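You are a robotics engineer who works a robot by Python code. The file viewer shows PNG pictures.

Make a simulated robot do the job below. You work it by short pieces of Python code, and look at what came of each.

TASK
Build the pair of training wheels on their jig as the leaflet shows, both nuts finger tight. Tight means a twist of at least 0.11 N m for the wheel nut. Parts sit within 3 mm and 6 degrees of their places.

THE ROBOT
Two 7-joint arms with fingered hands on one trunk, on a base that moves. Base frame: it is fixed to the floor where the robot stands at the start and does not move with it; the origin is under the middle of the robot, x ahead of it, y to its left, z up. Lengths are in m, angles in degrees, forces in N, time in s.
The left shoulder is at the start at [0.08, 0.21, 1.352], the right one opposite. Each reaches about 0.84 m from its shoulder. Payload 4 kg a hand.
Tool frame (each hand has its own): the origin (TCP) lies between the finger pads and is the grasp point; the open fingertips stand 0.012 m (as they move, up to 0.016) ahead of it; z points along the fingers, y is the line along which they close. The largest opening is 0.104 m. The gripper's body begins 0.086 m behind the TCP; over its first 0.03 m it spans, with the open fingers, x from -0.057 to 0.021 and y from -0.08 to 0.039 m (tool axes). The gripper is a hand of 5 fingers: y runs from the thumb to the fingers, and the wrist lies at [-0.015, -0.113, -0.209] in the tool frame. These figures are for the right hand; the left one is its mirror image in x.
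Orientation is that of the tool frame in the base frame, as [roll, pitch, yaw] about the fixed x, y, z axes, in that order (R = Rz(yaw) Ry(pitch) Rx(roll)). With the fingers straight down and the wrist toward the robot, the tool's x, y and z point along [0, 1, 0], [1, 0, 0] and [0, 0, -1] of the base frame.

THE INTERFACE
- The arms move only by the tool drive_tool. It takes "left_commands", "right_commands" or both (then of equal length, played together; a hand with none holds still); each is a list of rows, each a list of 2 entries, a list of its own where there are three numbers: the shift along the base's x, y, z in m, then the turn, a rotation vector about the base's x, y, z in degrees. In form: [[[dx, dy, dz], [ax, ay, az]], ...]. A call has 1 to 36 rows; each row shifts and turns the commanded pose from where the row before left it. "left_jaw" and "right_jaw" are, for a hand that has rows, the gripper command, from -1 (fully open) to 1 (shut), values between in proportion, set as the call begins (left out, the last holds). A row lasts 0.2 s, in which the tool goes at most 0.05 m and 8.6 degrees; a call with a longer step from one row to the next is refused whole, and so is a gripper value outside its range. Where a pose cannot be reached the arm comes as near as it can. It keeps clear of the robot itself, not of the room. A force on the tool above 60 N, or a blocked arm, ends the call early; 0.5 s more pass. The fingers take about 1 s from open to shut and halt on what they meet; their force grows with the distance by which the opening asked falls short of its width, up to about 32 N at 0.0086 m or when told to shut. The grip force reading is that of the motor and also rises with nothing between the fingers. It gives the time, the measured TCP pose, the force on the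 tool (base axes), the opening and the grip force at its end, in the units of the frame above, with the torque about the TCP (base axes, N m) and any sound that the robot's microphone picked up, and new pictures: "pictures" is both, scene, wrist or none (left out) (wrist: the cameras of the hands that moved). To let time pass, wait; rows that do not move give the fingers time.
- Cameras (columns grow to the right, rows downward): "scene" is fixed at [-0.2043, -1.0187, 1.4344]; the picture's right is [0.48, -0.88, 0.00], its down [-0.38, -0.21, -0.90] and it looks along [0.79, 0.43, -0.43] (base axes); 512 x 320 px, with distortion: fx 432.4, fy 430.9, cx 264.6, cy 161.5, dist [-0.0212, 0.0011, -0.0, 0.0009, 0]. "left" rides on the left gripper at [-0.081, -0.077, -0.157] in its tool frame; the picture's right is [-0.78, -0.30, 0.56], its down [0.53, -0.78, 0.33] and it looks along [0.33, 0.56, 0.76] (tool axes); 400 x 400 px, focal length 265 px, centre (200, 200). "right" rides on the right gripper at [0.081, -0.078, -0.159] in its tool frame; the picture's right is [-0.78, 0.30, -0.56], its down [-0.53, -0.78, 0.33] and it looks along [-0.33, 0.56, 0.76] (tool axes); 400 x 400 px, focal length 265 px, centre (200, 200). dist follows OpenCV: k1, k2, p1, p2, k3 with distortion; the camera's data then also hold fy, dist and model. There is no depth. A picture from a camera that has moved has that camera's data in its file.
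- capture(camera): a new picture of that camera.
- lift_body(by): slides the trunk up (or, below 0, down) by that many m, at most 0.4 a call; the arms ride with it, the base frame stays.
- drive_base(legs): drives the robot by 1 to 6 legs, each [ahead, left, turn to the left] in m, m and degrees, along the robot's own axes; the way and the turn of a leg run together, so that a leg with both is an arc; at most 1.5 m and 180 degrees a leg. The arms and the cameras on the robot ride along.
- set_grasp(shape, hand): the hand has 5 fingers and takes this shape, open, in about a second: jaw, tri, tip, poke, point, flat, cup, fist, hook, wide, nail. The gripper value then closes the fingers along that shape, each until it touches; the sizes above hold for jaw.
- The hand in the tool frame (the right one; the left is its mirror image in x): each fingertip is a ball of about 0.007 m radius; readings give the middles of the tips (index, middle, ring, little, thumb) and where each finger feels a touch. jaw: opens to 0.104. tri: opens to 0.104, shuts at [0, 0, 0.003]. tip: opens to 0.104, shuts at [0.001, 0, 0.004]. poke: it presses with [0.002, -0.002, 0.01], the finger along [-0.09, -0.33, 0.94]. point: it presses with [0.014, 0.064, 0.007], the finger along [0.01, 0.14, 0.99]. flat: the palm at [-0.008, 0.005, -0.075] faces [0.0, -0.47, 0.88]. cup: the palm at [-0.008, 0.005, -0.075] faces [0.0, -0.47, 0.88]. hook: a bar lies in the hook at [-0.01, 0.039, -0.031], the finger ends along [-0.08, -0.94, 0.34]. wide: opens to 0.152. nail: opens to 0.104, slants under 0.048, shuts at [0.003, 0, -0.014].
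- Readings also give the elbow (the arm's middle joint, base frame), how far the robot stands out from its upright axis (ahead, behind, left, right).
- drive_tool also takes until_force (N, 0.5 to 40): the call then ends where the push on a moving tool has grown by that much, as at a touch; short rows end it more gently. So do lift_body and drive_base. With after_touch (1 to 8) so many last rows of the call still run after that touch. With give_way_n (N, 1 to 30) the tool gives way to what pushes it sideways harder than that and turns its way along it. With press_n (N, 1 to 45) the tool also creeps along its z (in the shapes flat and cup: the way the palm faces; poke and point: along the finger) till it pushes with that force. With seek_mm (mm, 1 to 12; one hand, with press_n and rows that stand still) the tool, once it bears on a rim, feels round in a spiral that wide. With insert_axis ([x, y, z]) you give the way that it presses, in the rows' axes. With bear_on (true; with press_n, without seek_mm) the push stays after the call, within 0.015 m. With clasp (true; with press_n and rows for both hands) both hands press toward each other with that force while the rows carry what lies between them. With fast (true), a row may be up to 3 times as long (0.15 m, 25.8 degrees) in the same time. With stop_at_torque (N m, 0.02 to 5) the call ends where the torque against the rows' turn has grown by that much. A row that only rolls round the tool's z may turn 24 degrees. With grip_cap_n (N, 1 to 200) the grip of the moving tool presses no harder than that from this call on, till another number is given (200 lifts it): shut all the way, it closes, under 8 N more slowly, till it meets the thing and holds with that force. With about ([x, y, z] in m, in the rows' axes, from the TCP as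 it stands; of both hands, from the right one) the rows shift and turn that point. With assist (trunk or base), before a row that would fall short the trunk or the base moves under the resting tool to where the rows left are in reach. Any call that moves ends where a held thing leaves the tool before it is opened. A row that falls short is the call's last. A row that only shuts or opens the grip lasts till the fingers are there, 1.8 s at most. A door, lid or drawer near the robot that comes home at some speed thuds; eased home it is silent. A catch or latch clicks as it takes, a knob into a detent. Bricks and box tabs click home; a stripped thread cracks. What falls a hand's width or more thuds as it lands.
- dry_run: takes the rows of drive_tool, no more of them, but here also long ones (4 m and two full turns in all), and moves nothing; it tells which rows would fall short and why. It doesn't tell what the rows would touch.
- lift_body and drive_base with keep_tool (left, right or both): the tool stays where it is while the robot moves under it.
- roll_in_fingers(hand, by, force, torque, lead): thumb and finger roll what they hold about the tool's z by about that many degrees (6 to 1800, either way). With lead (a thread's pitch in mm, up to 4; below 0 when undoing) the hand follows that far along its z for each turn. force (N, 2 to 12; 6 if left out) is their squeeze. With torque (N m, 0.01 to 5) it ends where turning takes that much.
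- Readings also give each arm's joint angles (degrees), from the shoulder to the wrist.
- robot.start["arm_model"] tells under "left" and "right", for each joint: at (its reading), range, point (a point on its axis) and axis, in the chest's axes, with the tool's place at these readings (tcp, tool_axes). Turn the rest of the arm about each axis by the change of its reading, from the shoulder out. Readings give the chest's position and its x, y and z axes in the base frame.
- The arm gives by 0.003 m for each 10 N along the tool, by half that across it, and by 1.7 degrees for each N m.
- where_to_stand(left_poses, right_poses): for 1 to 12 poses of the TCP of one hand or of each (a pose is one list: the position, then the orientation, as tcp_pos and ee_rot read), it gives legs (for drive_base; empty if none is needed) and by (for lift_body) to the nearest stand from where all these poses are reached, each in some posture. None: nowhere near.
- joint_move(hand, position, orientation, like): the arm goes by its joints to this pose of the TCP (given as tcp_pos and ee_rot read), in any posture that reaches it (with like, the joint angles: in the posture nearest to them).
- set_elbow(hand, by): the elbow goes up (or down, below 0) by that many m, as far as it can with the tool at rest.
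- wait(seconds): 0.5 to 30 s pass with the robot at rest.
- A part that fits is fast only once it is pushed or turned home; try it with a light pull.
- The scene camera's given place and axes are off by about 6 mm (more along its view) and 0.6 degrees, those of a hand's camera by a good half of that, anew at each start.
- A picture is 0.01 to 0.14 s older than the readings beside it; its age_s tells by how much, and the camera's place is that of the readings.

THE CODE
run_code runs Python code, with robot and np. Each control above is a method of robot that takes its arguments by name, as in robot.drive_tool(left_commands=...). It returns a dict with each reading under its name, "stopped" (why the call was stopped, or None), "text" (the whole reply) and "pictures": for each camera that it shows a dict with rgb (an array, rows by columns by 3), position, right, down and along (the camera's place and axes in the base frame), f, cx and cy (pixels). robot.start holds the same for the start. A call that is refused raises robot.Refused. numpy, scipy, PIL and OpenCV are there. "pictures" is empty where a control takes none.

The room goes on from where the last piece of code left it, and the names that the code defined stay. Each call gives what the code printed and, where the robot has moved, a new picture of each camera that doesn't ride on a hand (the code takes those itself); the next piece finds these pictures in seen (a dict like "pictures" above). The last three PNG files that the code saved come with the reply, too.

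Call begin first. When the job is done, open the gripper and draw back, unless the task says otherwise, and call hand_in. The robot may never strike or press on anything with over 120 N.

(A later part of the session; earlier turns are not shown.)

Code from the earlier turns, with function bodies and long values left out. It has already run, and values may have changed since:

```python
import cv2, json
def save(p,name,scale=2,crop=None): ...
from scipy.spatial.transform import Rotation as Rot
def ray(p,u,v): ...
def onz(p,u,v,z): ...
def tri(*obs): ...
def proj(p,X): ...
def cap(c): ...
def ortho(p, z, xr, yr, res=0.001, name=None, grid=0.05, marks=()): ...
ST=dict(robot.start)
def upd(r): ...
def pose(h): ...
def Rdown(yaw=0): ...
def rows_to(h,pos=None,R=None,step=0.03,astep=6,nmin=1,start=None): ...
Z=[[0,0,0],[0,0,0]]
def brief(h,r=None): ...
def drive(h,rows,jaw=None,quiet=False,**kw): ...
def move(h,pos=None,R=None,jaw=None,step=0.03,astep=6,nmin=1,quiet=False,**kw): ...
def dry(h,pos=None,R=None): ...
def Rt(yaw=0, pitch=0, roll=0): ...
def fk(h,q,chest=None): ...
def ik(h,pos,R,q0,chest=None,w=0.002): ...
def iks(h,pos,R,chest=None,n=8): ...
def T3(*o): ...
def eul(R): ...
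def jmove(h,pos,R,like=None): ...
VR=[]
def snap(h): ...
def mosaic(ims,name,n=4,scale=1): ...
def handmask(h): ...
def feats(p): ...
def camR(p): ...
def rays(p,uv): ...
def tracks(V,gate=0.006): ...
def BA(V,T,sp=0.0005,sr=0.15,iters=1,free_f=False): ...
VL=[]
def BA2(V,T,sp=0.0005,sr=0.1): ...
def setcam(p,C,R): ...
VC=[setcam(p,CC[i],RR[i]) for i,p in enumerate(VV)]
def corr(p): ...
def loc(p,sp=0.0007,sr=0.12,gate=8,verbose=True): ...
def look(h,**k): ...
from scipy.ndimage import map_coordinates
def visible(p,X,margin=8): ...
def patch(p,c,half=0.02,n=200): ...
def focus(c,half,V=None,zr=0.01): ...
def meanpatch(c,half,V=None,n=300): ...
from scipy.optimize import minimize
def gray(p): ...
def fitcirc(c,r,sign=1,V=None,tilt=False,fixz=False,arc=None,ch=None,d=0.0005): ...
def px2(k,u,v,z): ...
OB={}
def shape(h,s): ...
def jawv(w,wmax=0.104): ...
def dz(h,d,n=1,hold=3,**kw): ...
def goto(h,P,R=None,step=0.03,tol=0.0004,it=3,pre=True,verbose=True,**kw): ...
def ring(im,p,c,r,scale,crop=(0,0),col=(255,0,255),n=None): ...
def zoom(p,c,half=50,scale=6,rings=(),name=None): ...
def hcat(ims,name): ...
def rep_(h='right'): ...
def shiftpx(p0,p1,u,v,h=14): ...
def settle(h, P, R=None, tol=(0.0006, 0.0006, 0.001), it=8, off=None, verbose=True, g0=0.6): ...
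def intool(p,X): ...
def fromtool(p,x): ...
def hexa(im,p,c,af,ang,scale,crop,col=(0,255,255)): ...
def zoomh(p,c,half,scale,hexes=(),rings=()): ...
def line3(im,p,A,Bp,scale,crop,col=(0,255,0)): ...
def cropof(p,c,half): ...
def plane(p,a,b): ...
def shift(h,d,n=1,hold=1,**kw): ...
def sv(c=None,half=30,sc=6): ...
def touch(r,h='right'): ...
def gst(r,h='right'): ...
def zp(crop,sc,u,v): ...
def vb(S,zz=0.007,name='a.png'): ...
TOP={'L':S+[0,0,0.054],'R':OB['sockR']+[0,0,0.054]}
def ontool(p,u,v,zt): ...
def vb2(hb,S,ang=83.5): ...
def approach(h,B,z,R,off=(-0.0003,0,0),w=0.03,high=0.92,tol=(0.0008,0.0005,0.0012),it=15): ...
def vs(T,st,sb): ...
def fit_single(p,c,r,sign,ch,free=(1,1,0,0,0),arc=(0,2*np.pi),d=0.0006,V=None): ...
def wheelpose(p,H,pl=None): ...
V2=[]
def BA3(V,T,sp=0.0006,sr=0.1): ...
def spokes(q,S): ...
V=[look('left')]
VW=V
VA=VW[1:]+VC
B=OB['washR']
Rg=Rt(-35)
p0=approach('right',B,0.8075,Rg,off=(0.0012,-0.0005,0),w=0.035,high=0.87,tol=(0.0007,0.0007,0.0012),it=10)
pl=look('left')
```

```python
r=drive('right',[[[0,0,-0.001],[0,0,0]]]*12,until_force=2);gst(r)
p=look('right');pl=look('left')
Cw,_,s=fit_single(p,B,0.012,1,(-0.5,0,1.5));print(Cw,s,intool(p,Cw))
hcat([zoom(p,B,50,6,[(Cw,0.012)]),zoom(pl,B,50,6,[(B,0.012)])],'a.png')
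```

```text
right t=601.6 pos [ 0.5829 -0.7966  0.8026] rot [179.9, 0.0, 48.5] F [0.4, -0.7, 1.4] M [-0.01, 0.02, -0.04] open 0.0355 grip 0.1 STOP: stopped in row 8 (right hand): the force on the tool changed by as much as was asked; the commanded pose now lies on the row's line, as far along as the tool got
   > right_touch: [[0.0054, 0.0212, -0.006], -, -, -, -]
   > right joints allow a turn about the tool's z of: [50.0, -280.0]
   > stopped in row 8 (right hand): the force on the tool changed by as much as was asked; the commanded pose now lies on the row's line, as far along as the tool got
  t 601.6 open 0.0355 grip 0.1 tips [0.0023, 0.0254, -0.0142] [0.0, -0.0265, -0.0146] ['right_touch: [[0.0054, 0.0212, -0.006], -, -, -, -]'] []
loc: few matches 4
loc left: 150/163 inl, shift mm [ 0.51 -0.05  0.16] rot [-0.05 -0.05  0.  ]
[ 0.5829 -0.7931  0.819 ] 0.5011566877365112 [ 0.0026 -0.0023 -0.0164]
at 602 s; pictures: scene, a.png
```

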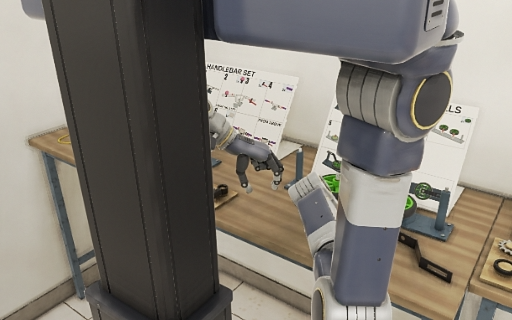

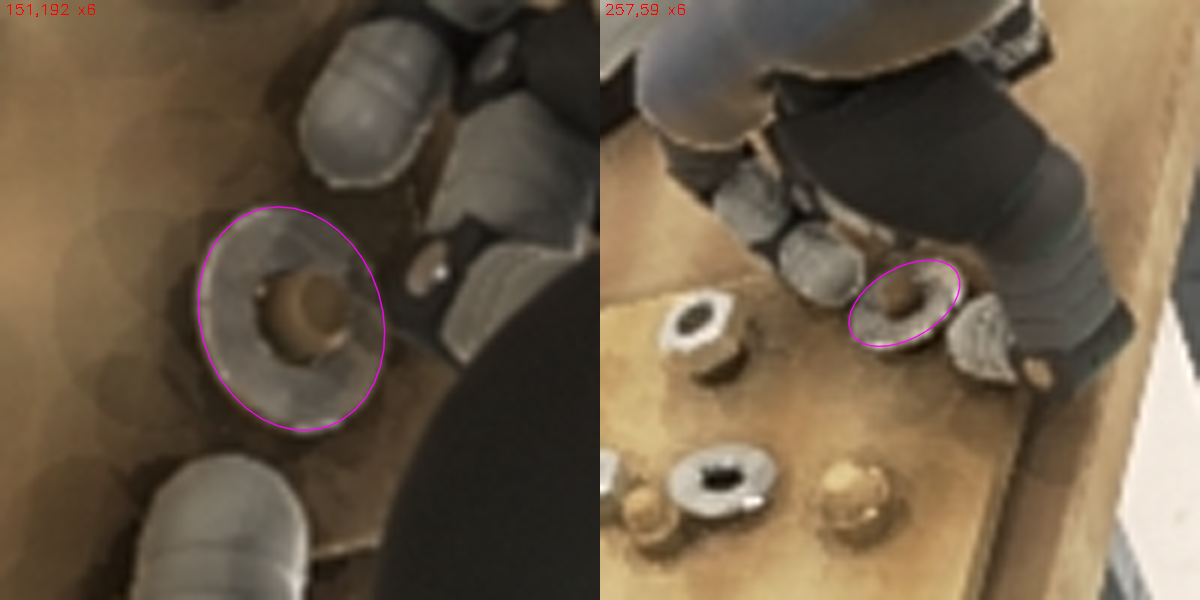

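```python
r=drive('right',[Z]*4,jaw=1,grip_cap_n=5,quiet=True);gst(r)
p1=look('right',verbose=False)
r=drive('right',[[[0,0,0.004],[0,0,0]]]*4+[Z],quiet=True);gst(r)
p=look('right',verbose=False);pl=look('left')
wt=np.array([0.002,-0.001,-0.0164])
hcat([zoom(p1,(205,243),40,6,[(fromtool(p1,wt),0.012)]),zoom(p,(205,243),40,6,[(fromtool(p,wt),0.012)]),zoom(pl,fromtool(p,wt),30,8,[(fromtool(p,wt),0.012)])],'a.png')
```

```text
right t=603.5 pos [ 0.5824 -0.7962  0.803 ] rot [179.9, 0.1, 48.7] F [-0.8, 0.2, 1.8] M [0.0, -0.04, -0.05] open 0.0123 grip 4.9 STOP: stopped in row 4 (right hand): the held thing left the tool; the commanded pose is now the measured one
   > left_mean force: [-0.06, 0.16, -0.08]
   > right_mean force: [0.22, 0.2, 0.65]
   > right_touch: [[0.0028, 0.0069, -0.0124], [-0.0035, 0.0002, -0.0316], -, -, [0.0026, -0.0096, -0.0141]]
   > right joints allow a turn about the tool's z of: [50.0, -280.0]
   > stopped in row 4 (right hand): the held thing left the tool; the commanded pose is now the measured one
  t 603.5 open 0.0123 grip 4.9 tips [0.0039, 0.0124, -0.014] [0.0026, -0.0152, -0.0159] ['right_touch: [[0.0028, 0.0069, -0.0124], [-0.0035, 0.0002, -0.0316], -, -, [0.0026, -0.0096, -0.0141]]'] ['right_mean force: [0.22, 0.2, 0.65]']
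right t=605.5 pos [ 0.5817 -0.7951  0.8181] rot [-180.0, 0.1, 48.7] F [0.5, 0.6, 0.0] M [-0.02, 0.0, -0.02] open 0.0013 grip 5.0 STOP: stopped in row 5 (right hand): the held thing left the tool; the commanded pose is now the measured one
   > right joints allow a turn about the tool's z of: [40.0, -280.0]
   > stopped in row 5 (right hand): the held thing left the tool; the commanded pose is now the measured one
  t 605.5 open 0.0013 grip 5.0 tips [0.0043, 0.0049, -0.0151] [0.0031, -0.0093, -0.0153] [] []
loc left: 141/155 inl, shift mm [ 0.4  -0.12  0.2 ] rot [-0.07 -0.04  0.01]
at 606 s; pictures: scene, a.png
```

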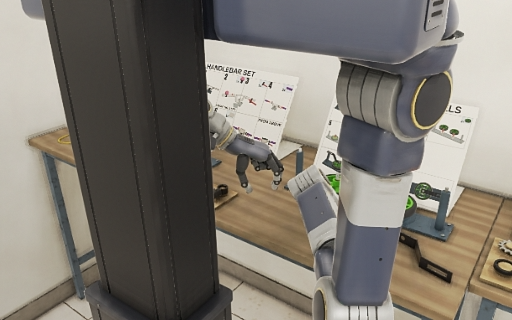

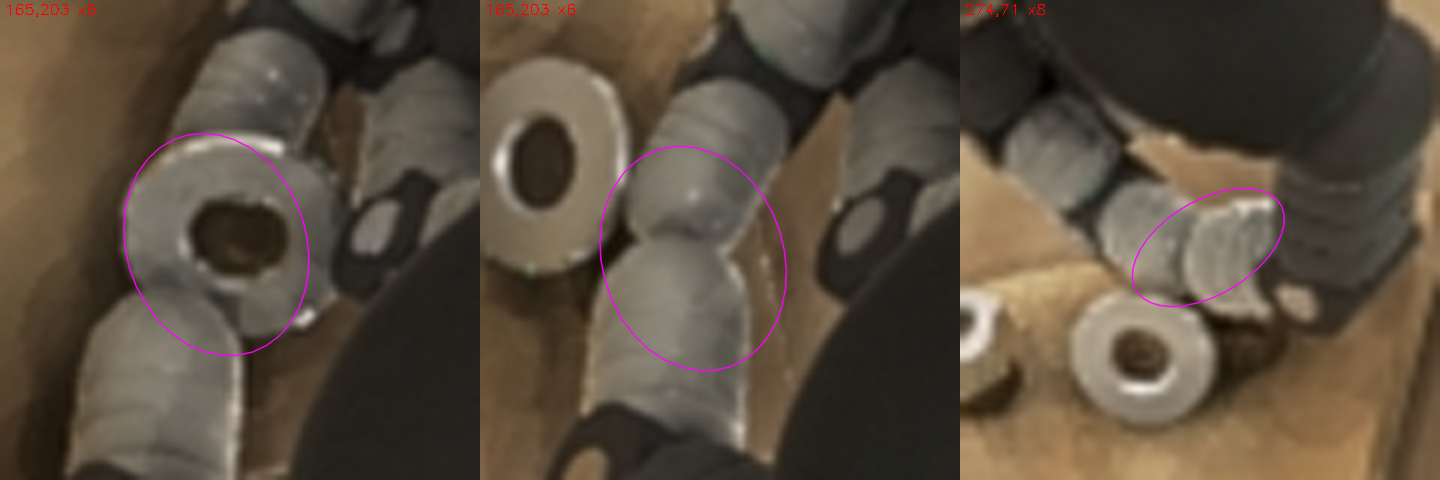

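```python
shift('right',[0,0,0.05],4,0,quiet=True)
V=[look('left')]
drive('right',[Z],jaw=jawv(0.036),quiet=True)
for P,y,pi in [([0.60,-0.82,0.88],0,0),([0.58,-0.80,0.87],25,0),([0.56,-0.79,0.87],0,10),([0.56,-0.82,0.87],10,0)]:
    move('right',P,Rt(y,pi),quiet=True);V.append(look('right'))
VW2=V
mosaic([zoom(q,[0.60,-0.79,0.815],50,4) for q in V],'a.png',3)
im=ortho(V[2],0.814,(0.56,0.68),(-0.83,-0.71),0.00015,'b.png',0.01)
```

```text
loc left: 136/147 inl, shift mm [ 0.31 -0.09  0.34] rot [-0.06 -0.04  0.01]
loc right: 96/103 inl, shift mm [ 2.18 -0.32  0.18] rot [ 0.08 -0.11  0.06]
loc right: 184/213 inl, shift mm [ 0.2  -0.57 -0.25] rot [ 0.09  0.07 -0.2 ]
loc right: 110/124 inl, shift mm [ 0.42 -0.04  0.27] rot [ 0.01 -0.01  0.06]
loc right: 95/111 inl, shift mm [0.05 0.77 1.15] rot [-0.06 -0.26  0.03]
at 614 s; pictures: scene, a.png, b.png
```

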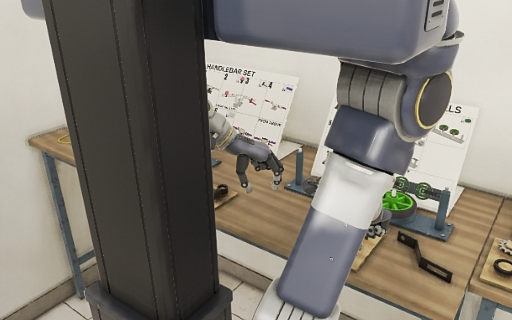

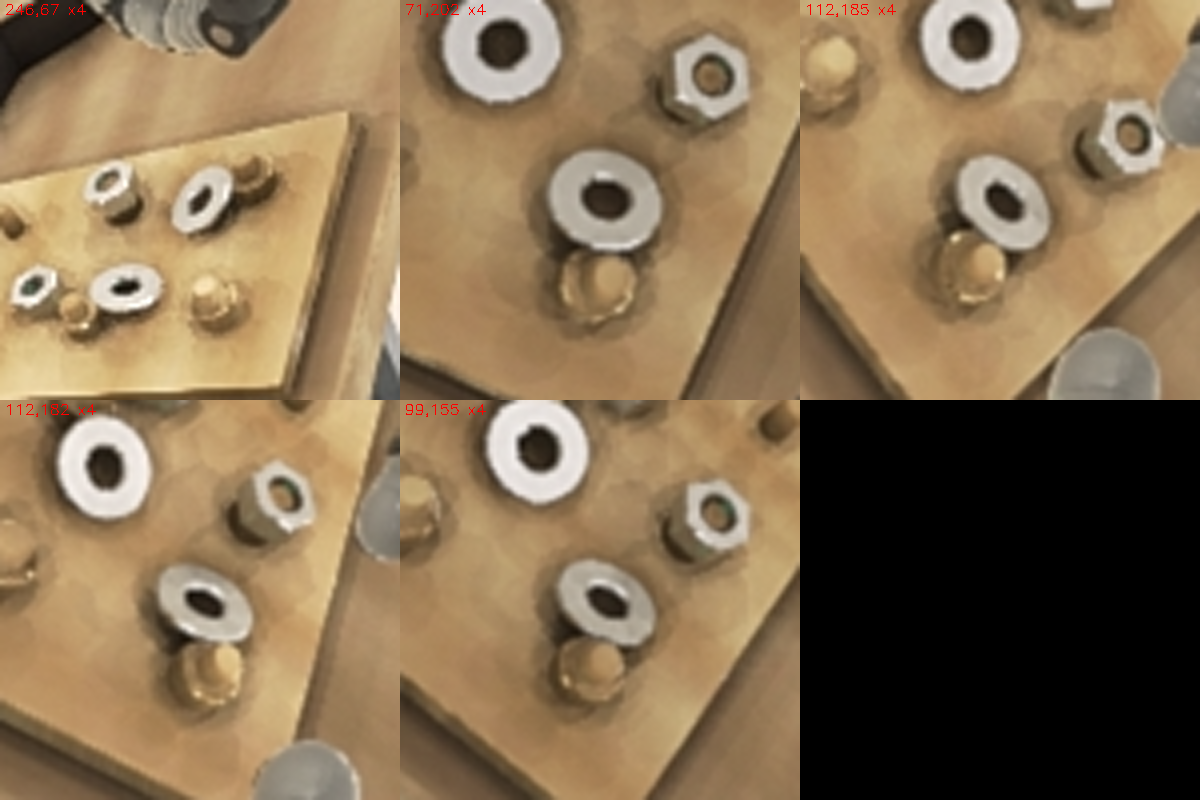

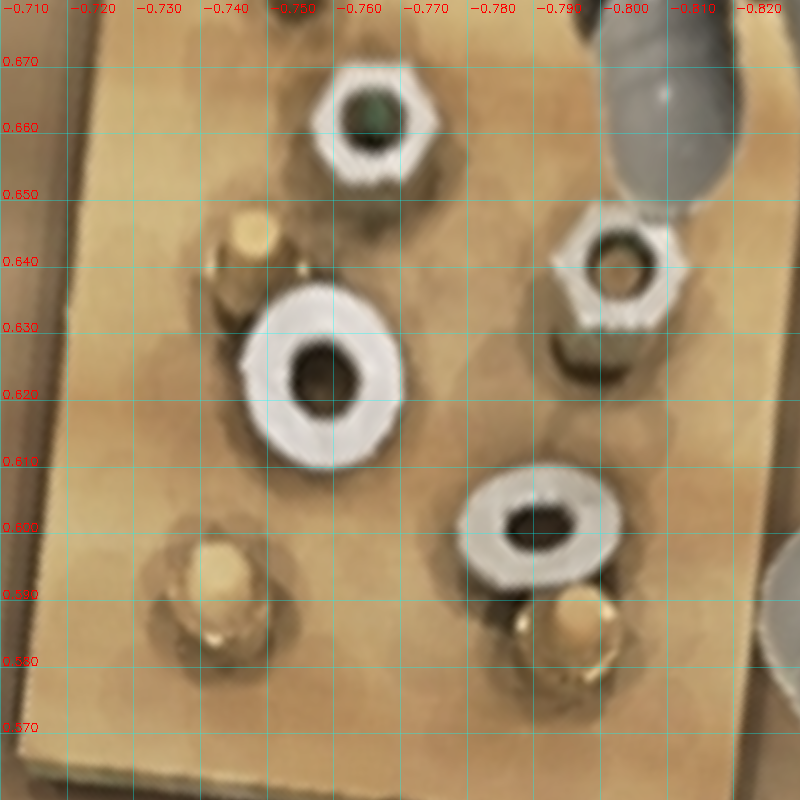

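```python
WR=fitcirc([0.600,-0.7908,0.8155],0.012,V=VW2,tilt=True,ch=(-0.5,0,1.5))
fitcirc(WR,0.0053,-1,V=VW2,tilt=True,ch=(-0.5,0,1.5))
def tiltR(n):
    n=np.array(n)/np.linalg.norm(n);ax=np.cross([0,0,1],n);return Rot.from_rotvec(ax/max(1e-9,np.linalg.norm(ax))*np.arccos(n[2]))
def fit_rings(V,c,Rr,rings,ch=(-0.5,0,1.5),free=(1,1,0,0,0),starts=5,spread=1.5,d=0.0005,k=50):
    th=np.linspace(0,2*np.pi,60,endpoint=False);U=np.c_[np.cos(th),np.sin(th),0*th]
    G=[cv2.GaussianBlur(q['rgb'].astype(np.float32)@np.array(ch,np.float32),(0,0),0.6) for q in V];fr=np.array(free,bool)
    def un(x):
        y=np.zeros(5);y[fr]=x;return np.array(c)+y[:3]/1000,Rot.from_rotvec([3*y[3],3*y[4],0],degrees=True)*Rr
    def cost(x):
        C,R_=un(x);Uu=R_.apply(U);s=0
        for q,g in zip(V,G):
            for r,sign in rings:
                a=proj(q,C+(r-d)*Uu);b=proj(q,C+(r+d)*Uu)
                df=map_coordinates(g,a.T[::-1],order=1)-map_coordinates(g,b.T[::-1],order=1)
                s+=np.mean(np.tanh((np.abs(df) if sign==0 else np.clip(sign*df,0,None))/k))
        return -s/len(V)/len(rings)
    n=fr.sum();best=None
    for j in range(starts):
        x0=np.random.RandomState(j).randn(n)*(j>0)*spread
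        s=minimize(cost,x0,method='Nelder-Mead',options=dict(initial_simplex=x0+np.vstack([np.zeros(n),np.eye(n)*0.8]),xatol=0.03,fatol=1e-4))
        if best is None or s.fun<best.fun: best=s
    C,R_=un(best.x);return C,R_,-best.fun
def settle_on(h,c,Rr,rings,target,R,tol=(0.0006,0.0008,0.0012),it=12,**kw):
    # bring the seen circle (known height) to 'target' in the tool frame
    log=[]
    for i in range(it+1):
        p=look(h,verbose=False);Pc,Rc=p.get('tcpc',p['tcp'])
        C,_,s=fit_rings([p],c,Rr,rings,**kw);et=Rc.inv().apply(C-Pc)-np.array(target);log.append(np.round(et*1000,1).tolist()+[round(s,2)])
        if np.all(np.abs(et)<tol) or i==it: break
        e=Rc.apply(et);g=1.0 if np.linalg.norm(e)>0.003 else max(0.25,0.6/(1+0.5*i))
        r=drive(h,[[list(e*g+[0,0,0.001]),[0,0,0]],[[0,0,-0.001],[0,0,0]],Z],quiet=True)
        if r.get('stopped'): break
    print('settle_on',log);return p,C
WRINGS=[(0.012,1),(0.0052,-1)]
B=OB['washL'];RL=tiltR([-0.268,-0.172,0.948]);Rg=Rt(-43.5)
move('right',[B[0],B[1],0.87],Rg,quiet=True);move('right',[B[0],B[1],0.825],Rg,step=0.015,quiet=True)
p,C=settle_on('right',B,RL,WRINGS,(0.002,-0.0005,0.825-B[2]),Rg,it=1,tol=(0.001,0.001,0.002))
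drive('right',[[[0,0,-0.004],[0,0,0]]]*4+[Z],quiet=True,until_force=3)
p,C=settle_on('right',B,RL,WRINGS,(0.002,-0.0005,0.807-B[2]),Rg)
pl=look('left');gst(upd(robot.wait(seconds=0.5)))
hcat([zoom(p,B,50,6,[(C,0.012,(255,0,255),RL)]),zoom(pl,B,50,6,[(B,0.012,(255,0,255),RL)])],'a.png')
```

```text
circle [ 0.6003 -0.7905  0.8156] dia 23.6 score 0.58 5 ('normal', array([0.2961, 0.1419, 0.9446]))
circle [ 0.6004 -0.7907  0.8149] dia 9.5 score 0.67 5 ('normal', array([0.2887, 0.1458, 0.9462]))
settle_on [[-3.3, 0.3, -0.2, np.float64(0.91)], [2.6, -1.2, 0.5, np.float64(0.95)]]
settle_on [[3.1, -3.0, 2.0, np.float64(0.89)], [-1.9, 2.4, 0.4, np.float64(0.86)], [-0.9, 0.3, 0.9, np.float64(0.87)], [1.6, -1.9, -0.3, np.float64(0.87)], [-0.4, -0.1, 0.2, np.float64(0.87)]]
loc left: 139/149 inl, shift mm [ 0.28 -0.12  0.27] rot [-0.06 -0.04  0.01]
  t 622.3 open 0.036 grip 0.0 tips [0.0027, 0.026, -0.0141] [0.0024, -0.0247, -0.0152] [] ['right_mean force: [-0.05, 0.16, -0.06]']
at 622 s; pictures: scene, a.png
```

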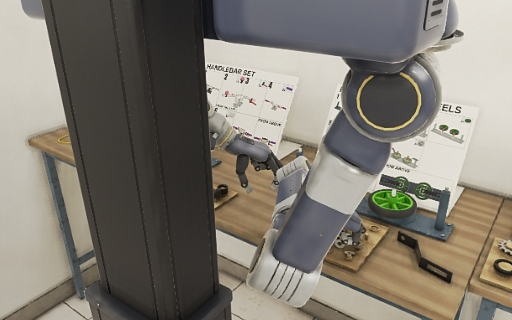

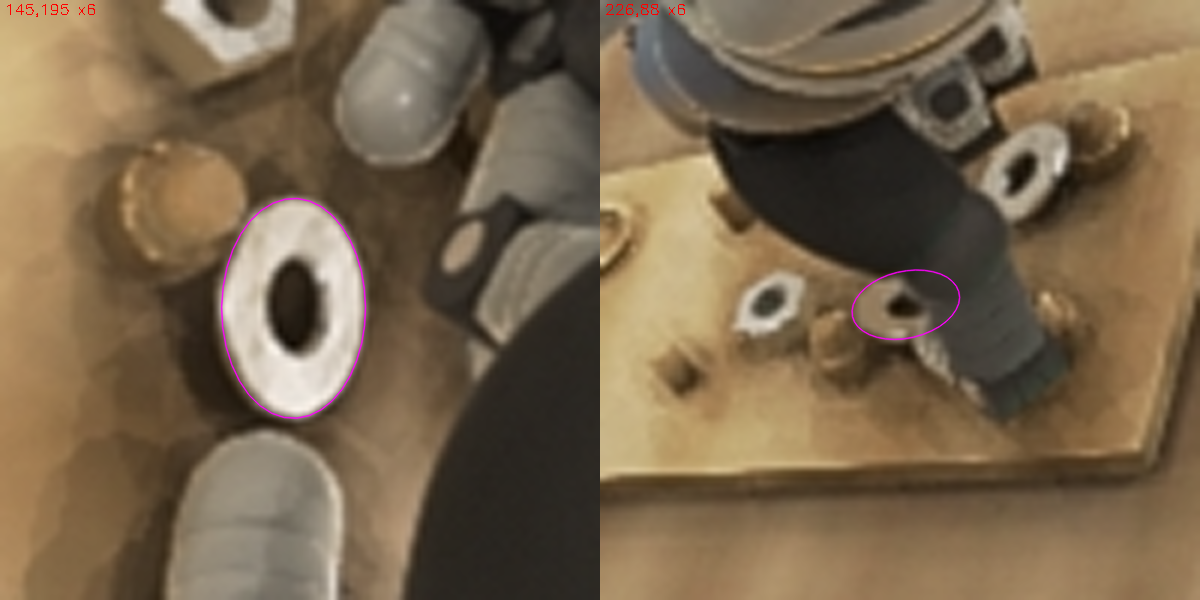

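```python
drive('right',[[[0,0,-0.002],[0,0,0]],Z],quiet=True)
p,C=settle_on('right',B,RL,WRINGS,(0.0025,0.0,0.8045-B[2]),Rg,tol=(0.0008,0.0012,0.0008))
r=drive('right',[Z]*4,jaw=1,grip_cap_n=4,quiet=True);gst(r)
p1=look('right',verbose=False);pl=look('left')
hcat([zoom(p,B,40,6,[(C,0.012,(255,0,255),RL)]),zoom(p1,B,40,6,[(C,0.012,(255,0,255),RL)]),zoom(pl,B,40,6,[(B,0.012,(255,0,255),RL)])],'a.png')
```

```text
settle_on [[0.7, -1.6, 0.1, np.float64(0.84)], [-0.1, -0.5, 0.9, np.float64(0.85)], [-0.2, -0.7, 1.0, np.float64(0.85)], [-2.2, 0.6, -0.6, np.float64(0.84)], [-1.6, 0.5, -1.0, np.float64(0.85)], [-0.7, 1.0, -1.0, np.float64(0.78)], [0.5, 0.5, -0.9, np.float64(0.82)], [0.1, 0.7, -0.6, np.float64(0.84)]]
  t 631.2 open 0.0 grip 3.8 tips [0.0045, 0.0033, -0.0136] [0.0035, -0.0078, -0.015] ['right_touch: [-, -, -, -, [-0.0091, -0.0317, -0.018]]'] ['right_mean force: [0.34, 0.28, 0.61]']
loc left: 134/145 inl, shift mm [ 0.31 -0.17  0.25] rot [-0.06 -0.03  0.01]
at 631 s; pictures: scene, a.png
```

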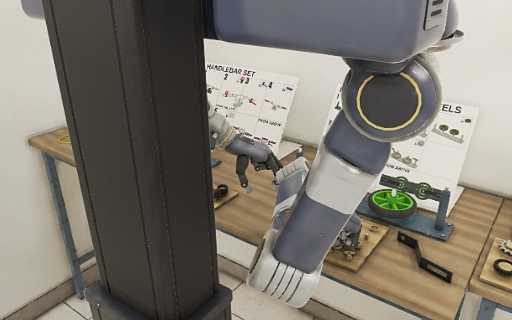

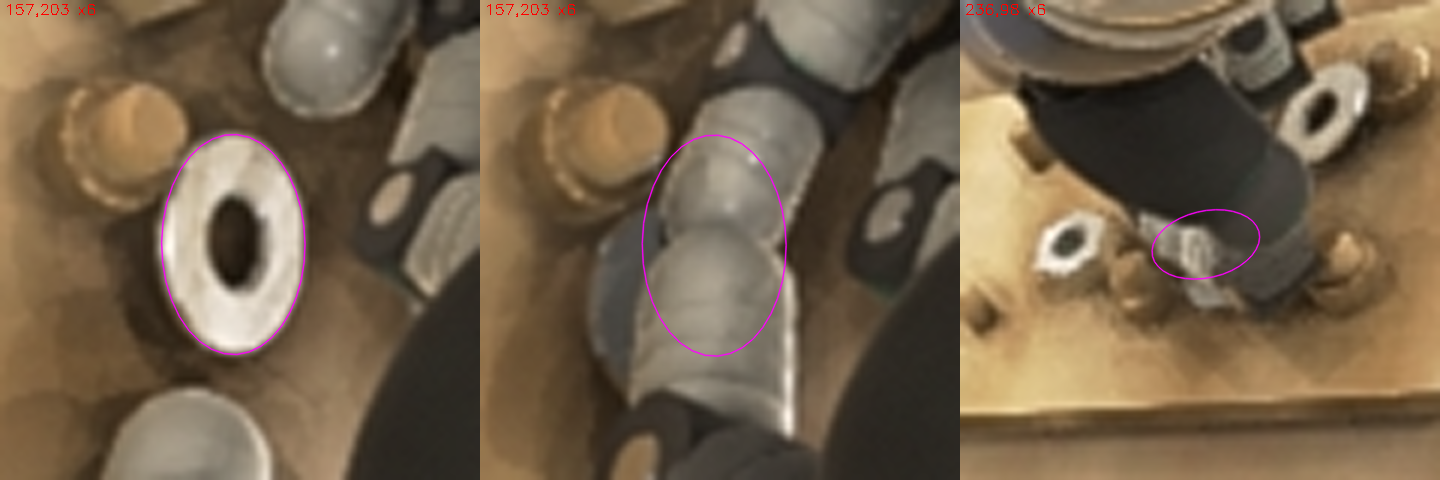

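```python
shift('right',[0,0,0.03],4,0,quiet=True);drive('right',[Z],jaw=jawv(0.036),quiet=True)
V=[]
for P,y,pi in [([0.60,-0.78,0.87],-20,0),([0.58,-0.78,0.87],20,0),([0.60,-0.80,0.87],0,0)]:
    move('right',P,Rt(y,pi),quiet=True);V.append(look('right'))
V.append(look('left'))
C,R_,s=fit_rings(V,[0.620,-0.754,0.811],Rot.identity(),WRINGS,free=(1,1,1,1,1),starts=10,spread=2.5);print(C,R_.apply([0,0,1]),s)
mosaic([zoom(q,C,40,4,[(C,0.012,(255,0,255),R_)]) for q in V],'a.png',4)
im=ortho(V[1],0.811,(0.56,0.68),(-0.83,-0.71),0.00015,'b.png',0.01)
```

```text
loc right: 31/43 inl, shift mm [-0.3   1.22  0.78] rot [-0.11 -0.23  0.1 ]
loc right: 175/202 inl, shift mm [ 0.63  0.18 -0.11] rot [ 0.13 -0.01 -0.09]
loc right: 80/93 inl, shift mm [ 1.05 -1.4  -0.9 ] rot [0.19 0.11 0.  ]
loc left: 136/146 inl, shift mm [ 0.4  -0.11  0.19] rot [-0.08 -0.03  0.02]
[ 0.6167 -0.7539  0.8113] [-0.0081 -0.0069  0.9999] 0.6877648830413818
at 638 s; pictures: scene, a.png, b.png
```

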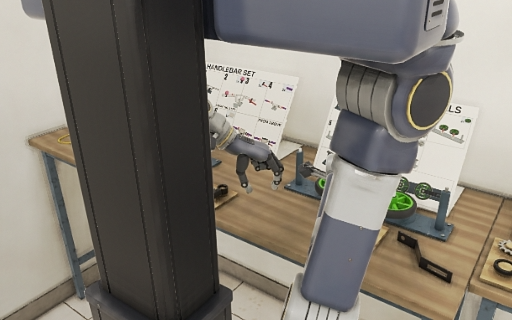

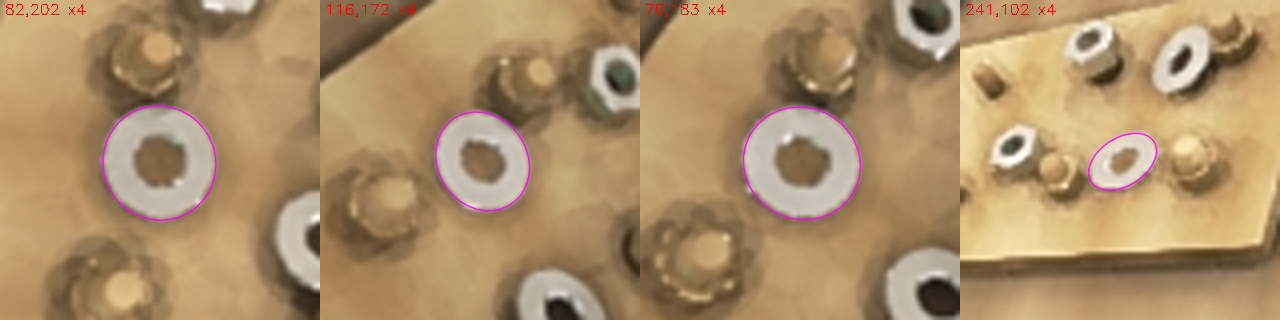

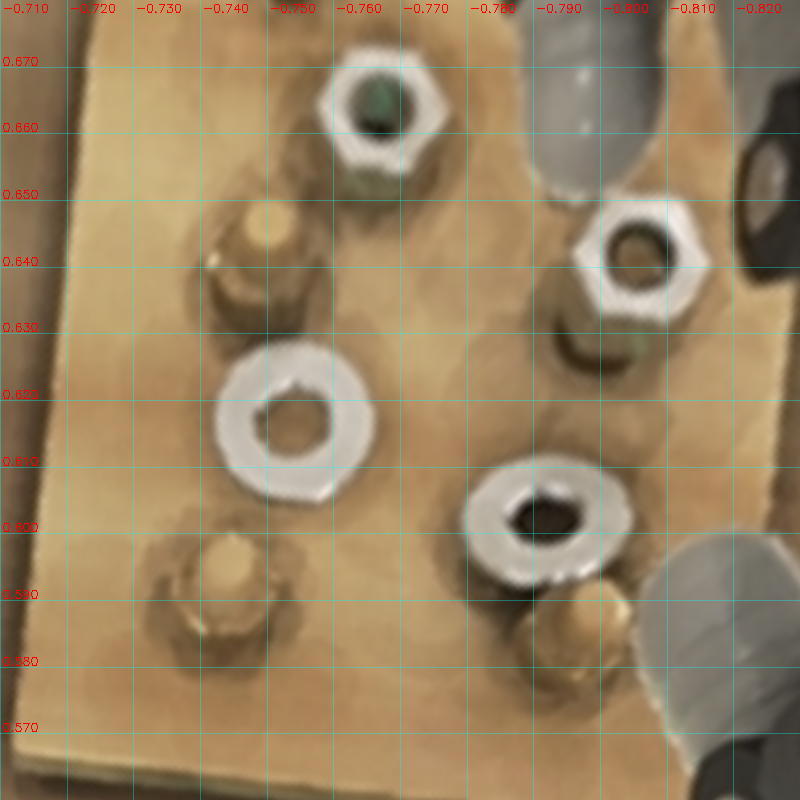

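```python
B=np.array([0.6167,-0.7539,0.8112]);I3=Rot.identity();Rg=Rt(86)
dry('right',[B[0],B[1],0.87],Rg)
move('right',[B[0],B[1],0.87],Rg,jaw=jawv(0.034),quiet=True);move('right',[B[0],B[1],0.825],Rg,step=0.015,quiet=True)
p,C=settle_on('right',B,I3,WRINGS,(0.0025,0,0.825-B[2]),Rg,it=2,tol=(0.001,0.001,0.002),spread=2.5)
drive('right',[[[0,0,-0.004],[0,0,0]]]*4+[Z],quiet=True,until_force=3)
p,C=settle_on('right',B,I3,WRINGS,(0.0025,0,0.8065-B[2]),Rg,tol=(0.0007,0.001,0.0012))
pl=look('left');gst(upd(robot.wait(seconds=0.5)));print(ST['right_joint angles'])
hcat([zoom(p,B,50,6,[(C,0.012)]),zoom(pl,B,50,6,[(B,0.012)])],'a.png')
```

```text
every row is in reach
right fingertips at the last pose, as now bent (base frame): [[0.62, -0.728, 0.883], [0.625, -0.758, 0.916], [0.641, -0.764, 0.923], [0.651, -0.767, 0.93], [0.611, -0.778, 0.884]]
settle_on [[-2.2, 0.4, 1.5, np.float64(0.63)], [-0.3, -0.7, -0.1, np.float64(0.6)]]
settle_on [[-1.2, 0.7, 2.3, np.float64(0.67)], [-0.3, -0.7, 0.6, np.float64(0.68)]]
loc left: 134/144 inl, shift mm [ 0.39 -0.04  0.13] rot [-0.06 -0.05  0.  ]
  t 645.6 open 0.0344 grip 0.2 tips [0.002, 0.024, -0.0138] [0.0016, -0.0252, -0.0156] [] ['right_mean force: [-0.06, -0.32, 0.18]']
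[17.3, 9.2, -34.7, 82.6, 40.0, -76.7, -72.0]
at 646 s; pictures: scene, a.png
```

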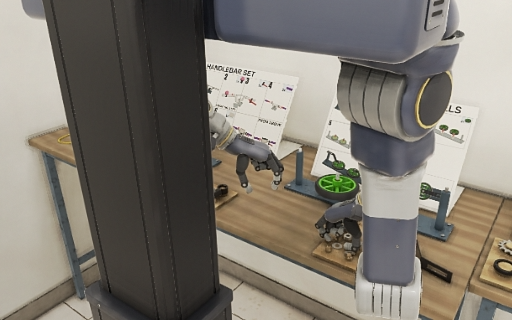

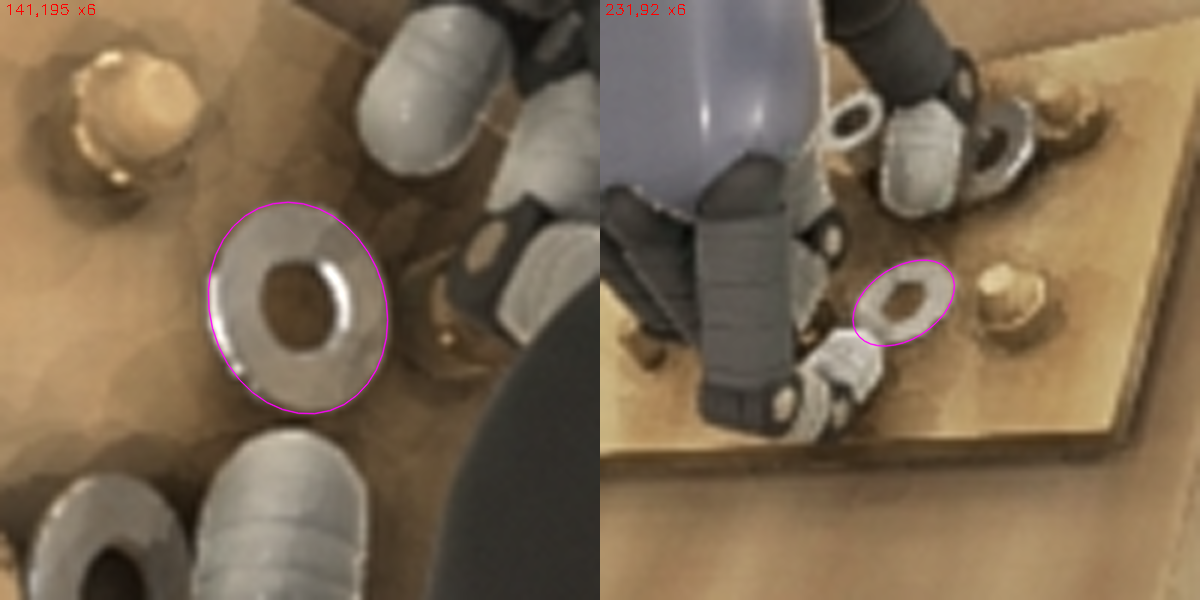

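```python
r=drive('right',[Z]*8,press_n=3);gst(r)
r=drive('right',[Z]*5,jaw=1,grip_cap_n=5,press_n=3);gst(r)
p1=look('right',verbose=False);pl=look('left')
hcat([zoom(p1,B,40,6),zoom(pl,B,40,6,[(B,0.012)])],'a.png')
```

```text
right t=647.6 pos [ 0.6198 -0.7546  0.8008] rot [179.9, 0.2, 169.4] F [0.1, 0.6, 3.8] M [0.04, -0.02, 0.0] open 0.0345 grip 0.0
   > left_mean force: [0.0, 0.08, 0.13]
   > right_mean force: [0.29, 0.09, 1.61]
   > right_touch: [[0.0063, 0.0201, -0.0068], -, -, -, [0.0042, -0.0309, -0.0095]]
   > right joints allow a turn about the tool's z of: [210.0, -140.0]
  t 647.6 open 0.0345 grip 0.0 tips [0.002, 0.024, -0.0138] [0.0022, -0.0245, -0.0152] ['right_touch: [[0.0063, 0.0201, -0.0068], -, -, -, [0.0042, -0.0309, -0.0095]]'] ['right_mean force: [0.29, 0.09, 1.61]']
right t=649.5 pos [ 0.6197 -0.7551  0.8009] rot [180.0, 0.3, 169.4] F [0.0, -0.9, 3.5] M [0.03, 0.03, 0.01] open 0.0175 grip 5.1
   > left_mean force: [-0.07, 0.19, -0.04]
   > right_mean force: [-0.35, 0.18, 2.96]
   > right_touch: [[0.0018, 0.0113, -0.0068], -, -, -, [0.0029, -0.0131, -0.0076]]
   > right joints allow a turn about the tool's z of: [210.0, -140.0]
  t 649.5 open 0.0175 grip 5.1 tips [0.0036, 0.016, -0.0141] [0.0029, -0.0184, -0.0142] ['right_touch: [[0.0018, 0.0113, -0.0068], -, -, -, [0.0029, -0.0131, -0.0076]]'] ['right_mean force: [-0.35, 0.18, 2.96]']
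loc left: 140/147 inl, shift mm [ 0.47 -0.05  0.11] rot [-0.08 -0.03  0.  ]
at 650 s; pictures: scene, a.png
```

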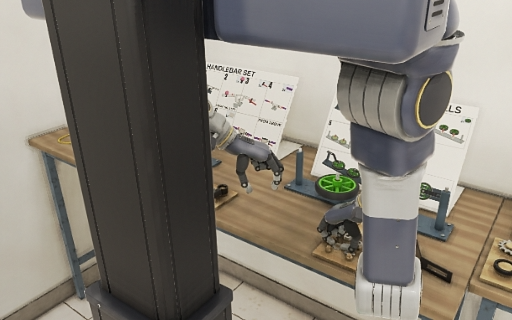

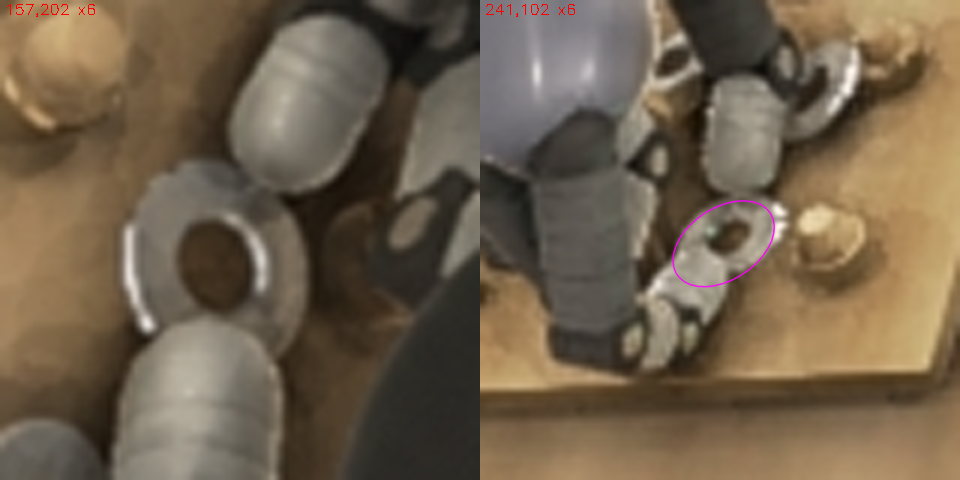

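```python
r=drive('right',[[[0,0,0.008],[0,0,0]]]*4+[Z],quiet=True);gst(r)
p=look('right',verbose=False);pl=look('left')
C,R_,s=fit_rings([p,pl],fromtool(p,[0.003,-0.001,-0.009]),I3,[(0.012,0),(0.0052,0)],free=(1,1,1,1,1),starts=8,k=40);print(intool(p,C),R_.apply([0,0,1]),s)
hcat([zoom(p,C,30,8),zoom(p,C,30,8,[(C,0.012,(255,0,255),R_),(C,0.0052,(255,0,255),R_)]),zoom(pl,C,30,8,[(C,0.012,(255,0,255),R_)])],'a.png')
```

```text
t 650.9 open 0.0167 grip 2.5 tips [0.0033, 0.0146, -0.0136] [0.0024, -0.0184, -0.0138] ['right_touch: [[0.0008, 0.0117, -0.0076], -, -, -, [0.0014, -0.0126, -0.007]]'] []
loc left: 141/153 inl, shift mm [ 0.5  -0.13  0.11] rot [-0.07 -0.05 -0.  ]
[ 0.0037 -0.0011 -0.0066] [-0.0423  0.0022  0.9991] 0.5100054740905762
at 651 s; pictures: scene, a.png
```

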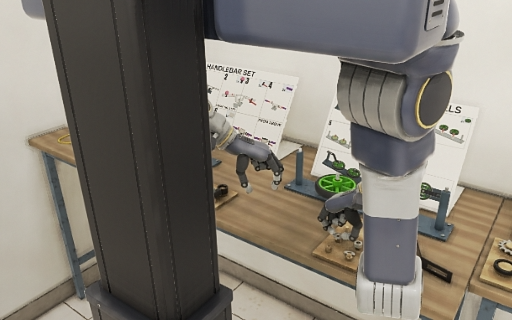

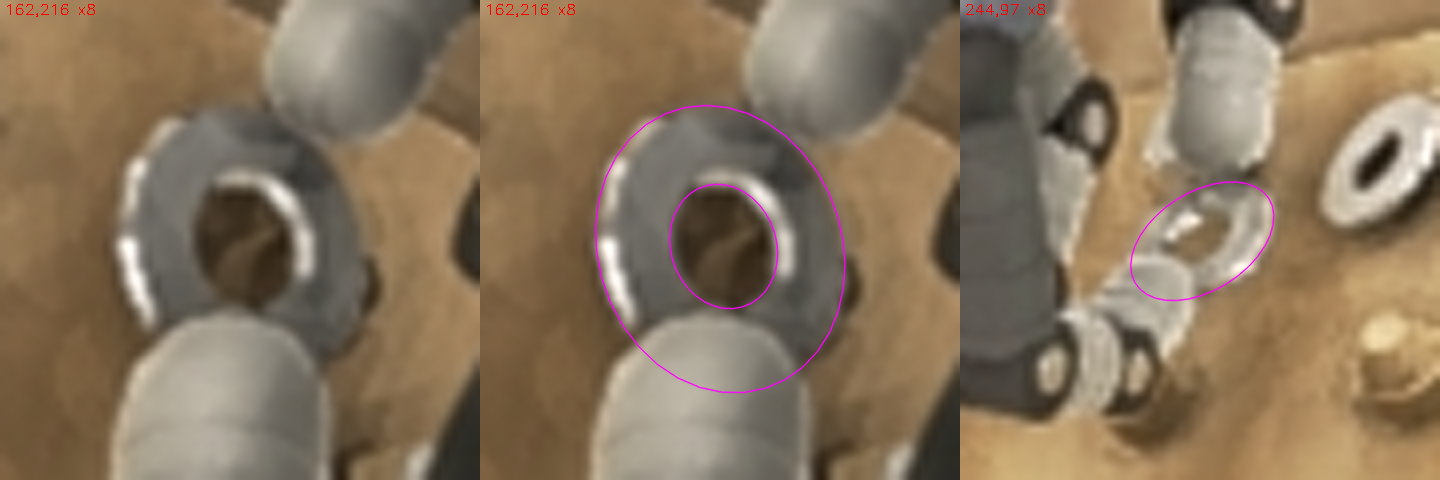

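```python
wb=intool(p,C);T=TOP['R'];Rg=Rt(10)
r=move('right',[0.64,-0.77,0.90],None,step=0.015,quiet=True)
r=move('right',T+[0,0,0.02]-Rg.apply(wb),Rg,step=0.015,astep=5,quiet=True);gst(r)
move('left',[0.68,-0.60,0.96],Rt(-45,10),quiet=True)
r=move('right',T+[0,0,0.008]-Rg.apply(wb),Rg,step=0.006,quiet=True)
def vw(T,wb,fit=True,rings=[(0.012,0),(0.0052,0)],h='right',hf=30,sc=8):
    p=look(h,verbose=False);pl=look('left' if h=='right' else 'right',verbose=False);C=fromtool(p,wb);R_=I3
    if fit:
        C,R_,s=fit_rings([p],C,I3,rings,free=(1,1,0,0,0),starts=5,k=40);print('fit in tool',intool(p,C),round(s,2))
    print('C-T',np.round((C-T)*1000,1))
    rg=[(C,r_[0],(255,0,255),R_) for r_ in rings]+[(T,0.005,(0,255,255))]
    hcat([zoom(p,C,hf,sc),zoom(p,C,hf,sc,rg),zoom(pl,C,hf,sc,rg)],'a.png');return p,pl,C
p,pl,C=vw(T,wb)
```

```text
t 655.8 open 0.0167 grip 3.2 tips [0.0033, 0.0146, -0.0136] [0.0024, -0.0184, -0.0138] ['right_touch: [[0.0005, 0.0116, -0.0059], -, -, -, [0.001, -0.0139, -0.0063]]'] []
fit in tool [ 0.0028 -0.     -0.0066] 0.49
C-T [-0.6 -0.9  8.7]
at 658 s; pictures: scene, a.png
```

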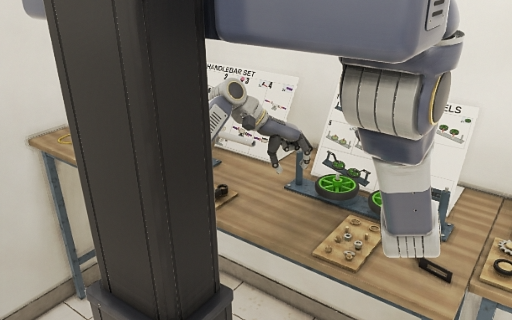

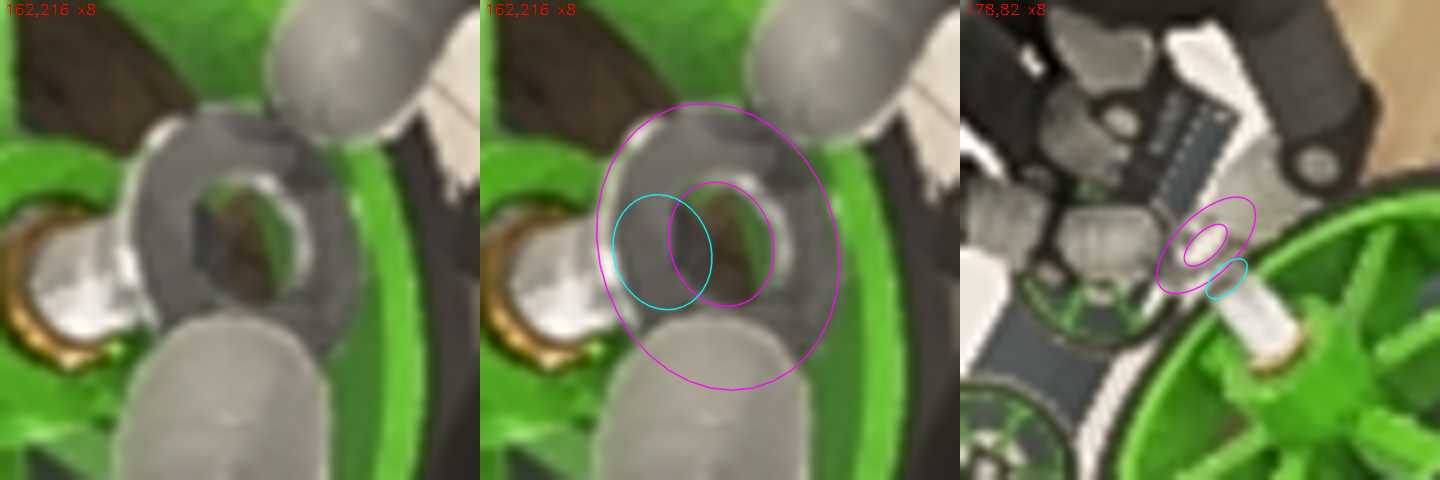

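```python
def camintool(p):
    P,R=p['tcp'];return R.inv().apply(np.array(p['position'])-P),R.inv()*Rot.from_matrix(camR(p))
CIT={}
for h,Vs in (('right',VR+V2[6:]),('left',VL+V2[:6])):
    a=np.array([camintool(p)[0] for p in Vs]);Rm=Rot.concatenate([camintool(p)[1] for p in Vs]).mean();CIT[h]=(a.mean(0),Rm)
    print(h,a.mean(0),a.std(0)*1000,np.std([(camintool(p)[1]*Rm.inv()).as_rotvec(degrees=True) for p in Vs],0))
q=snap('right');print(camintool(q)[0])
def snap(h):
    p=dict(cap(h));p['h']=h;p['tcpread']=pose(h)
    R=Rot.from_matrix(camR(p))*CIT[h][1].inv();p['tcp']=(np.array(p['position'])-R.apply(CIT[h][0]),R);return p
p,pl,C=vw(T,wb);print(p['tcp'][0]-p['tcpread'][0])
```

```text
right [ 0.081  -0.0783 -0.1593] [0.7148 0.6928 0.9229] [0.0747 0.0771 0.076 ]
left [-0.0809 -0.0775 -0.1565] [0.877  0.8132 0.9849] [0.0685 0.0732 0.0968]
[ 0.0811 -0.0774 -0.1586]
fit in tool [ 0.0028 -0.001  -0.0066] 0.5
C-T [-0.4 -1.1  8.2]
[ 0.0012 -0.0001 -0.0005]
at 658 s; pictures: a.png
```

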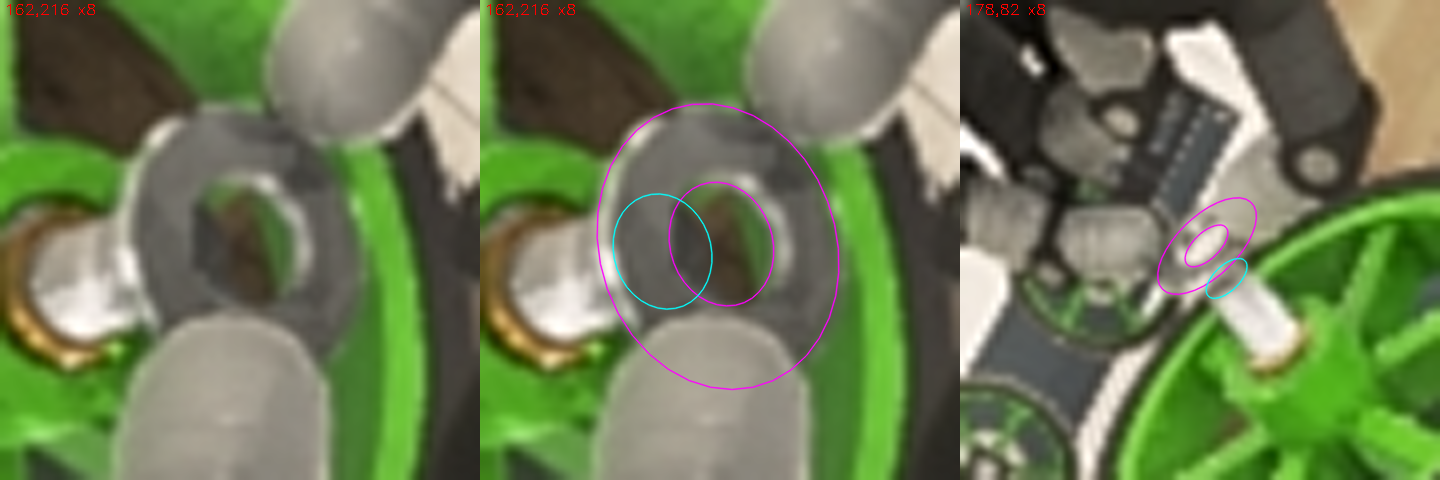

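```python
wb=intool(p,C)
p=settle('right',T+[0,0,0.0025],None,off=wb,tol=(0.0003,0.0003,0.001),it=10)
p,pl,C=vw(T,wb)
```

```text
settle right [ 0.8274 -0.8311  0.8765] [0. 0. 0.] loc [[0.4, 1.1, -5.8], [0.3, 0.6, 0.9], [-0.0, 0.6, -0.5], [-0.4, 0.4, -0.2], [-0.0, -0.2, -0.2]]
fit in tool [ 0.0026 -0.0009 -0.0066] 0.48
C-T [0.2 0.1 2.6]
at 661 s; pictures: scene, a.png
```

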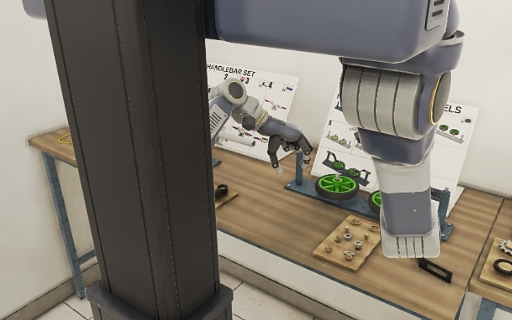

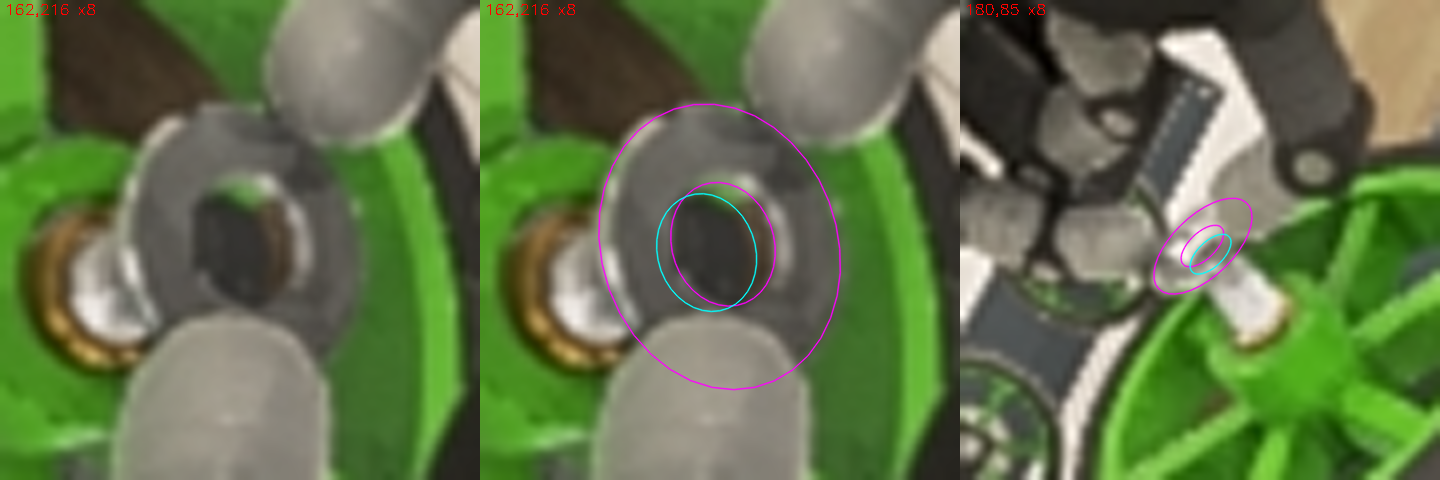

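```python
r=drive('right',[[[-0.0001,0,-0.001],[0,0,0]]]*4+[Z]*2,quiet=True);gst(r)
p,pl,C=vw(T,wb,fit=False)
```

```text
t 662.6 open 0.0167 grip 3.0 tips [0.0033, 0.0146, -0.0136] [0.0024, -0.0184, -0.0138] ['right_touch: [[0.0009, 0.0118, -0.0066], -, -, -, [0.0019, -0.0127, -0.0066]]'] ['right_mean force: [0.41, 0.07, 0.65]']
C-T [-0.9 -0.  -0.6]
at 663 s; pictures: scene, a.png
```

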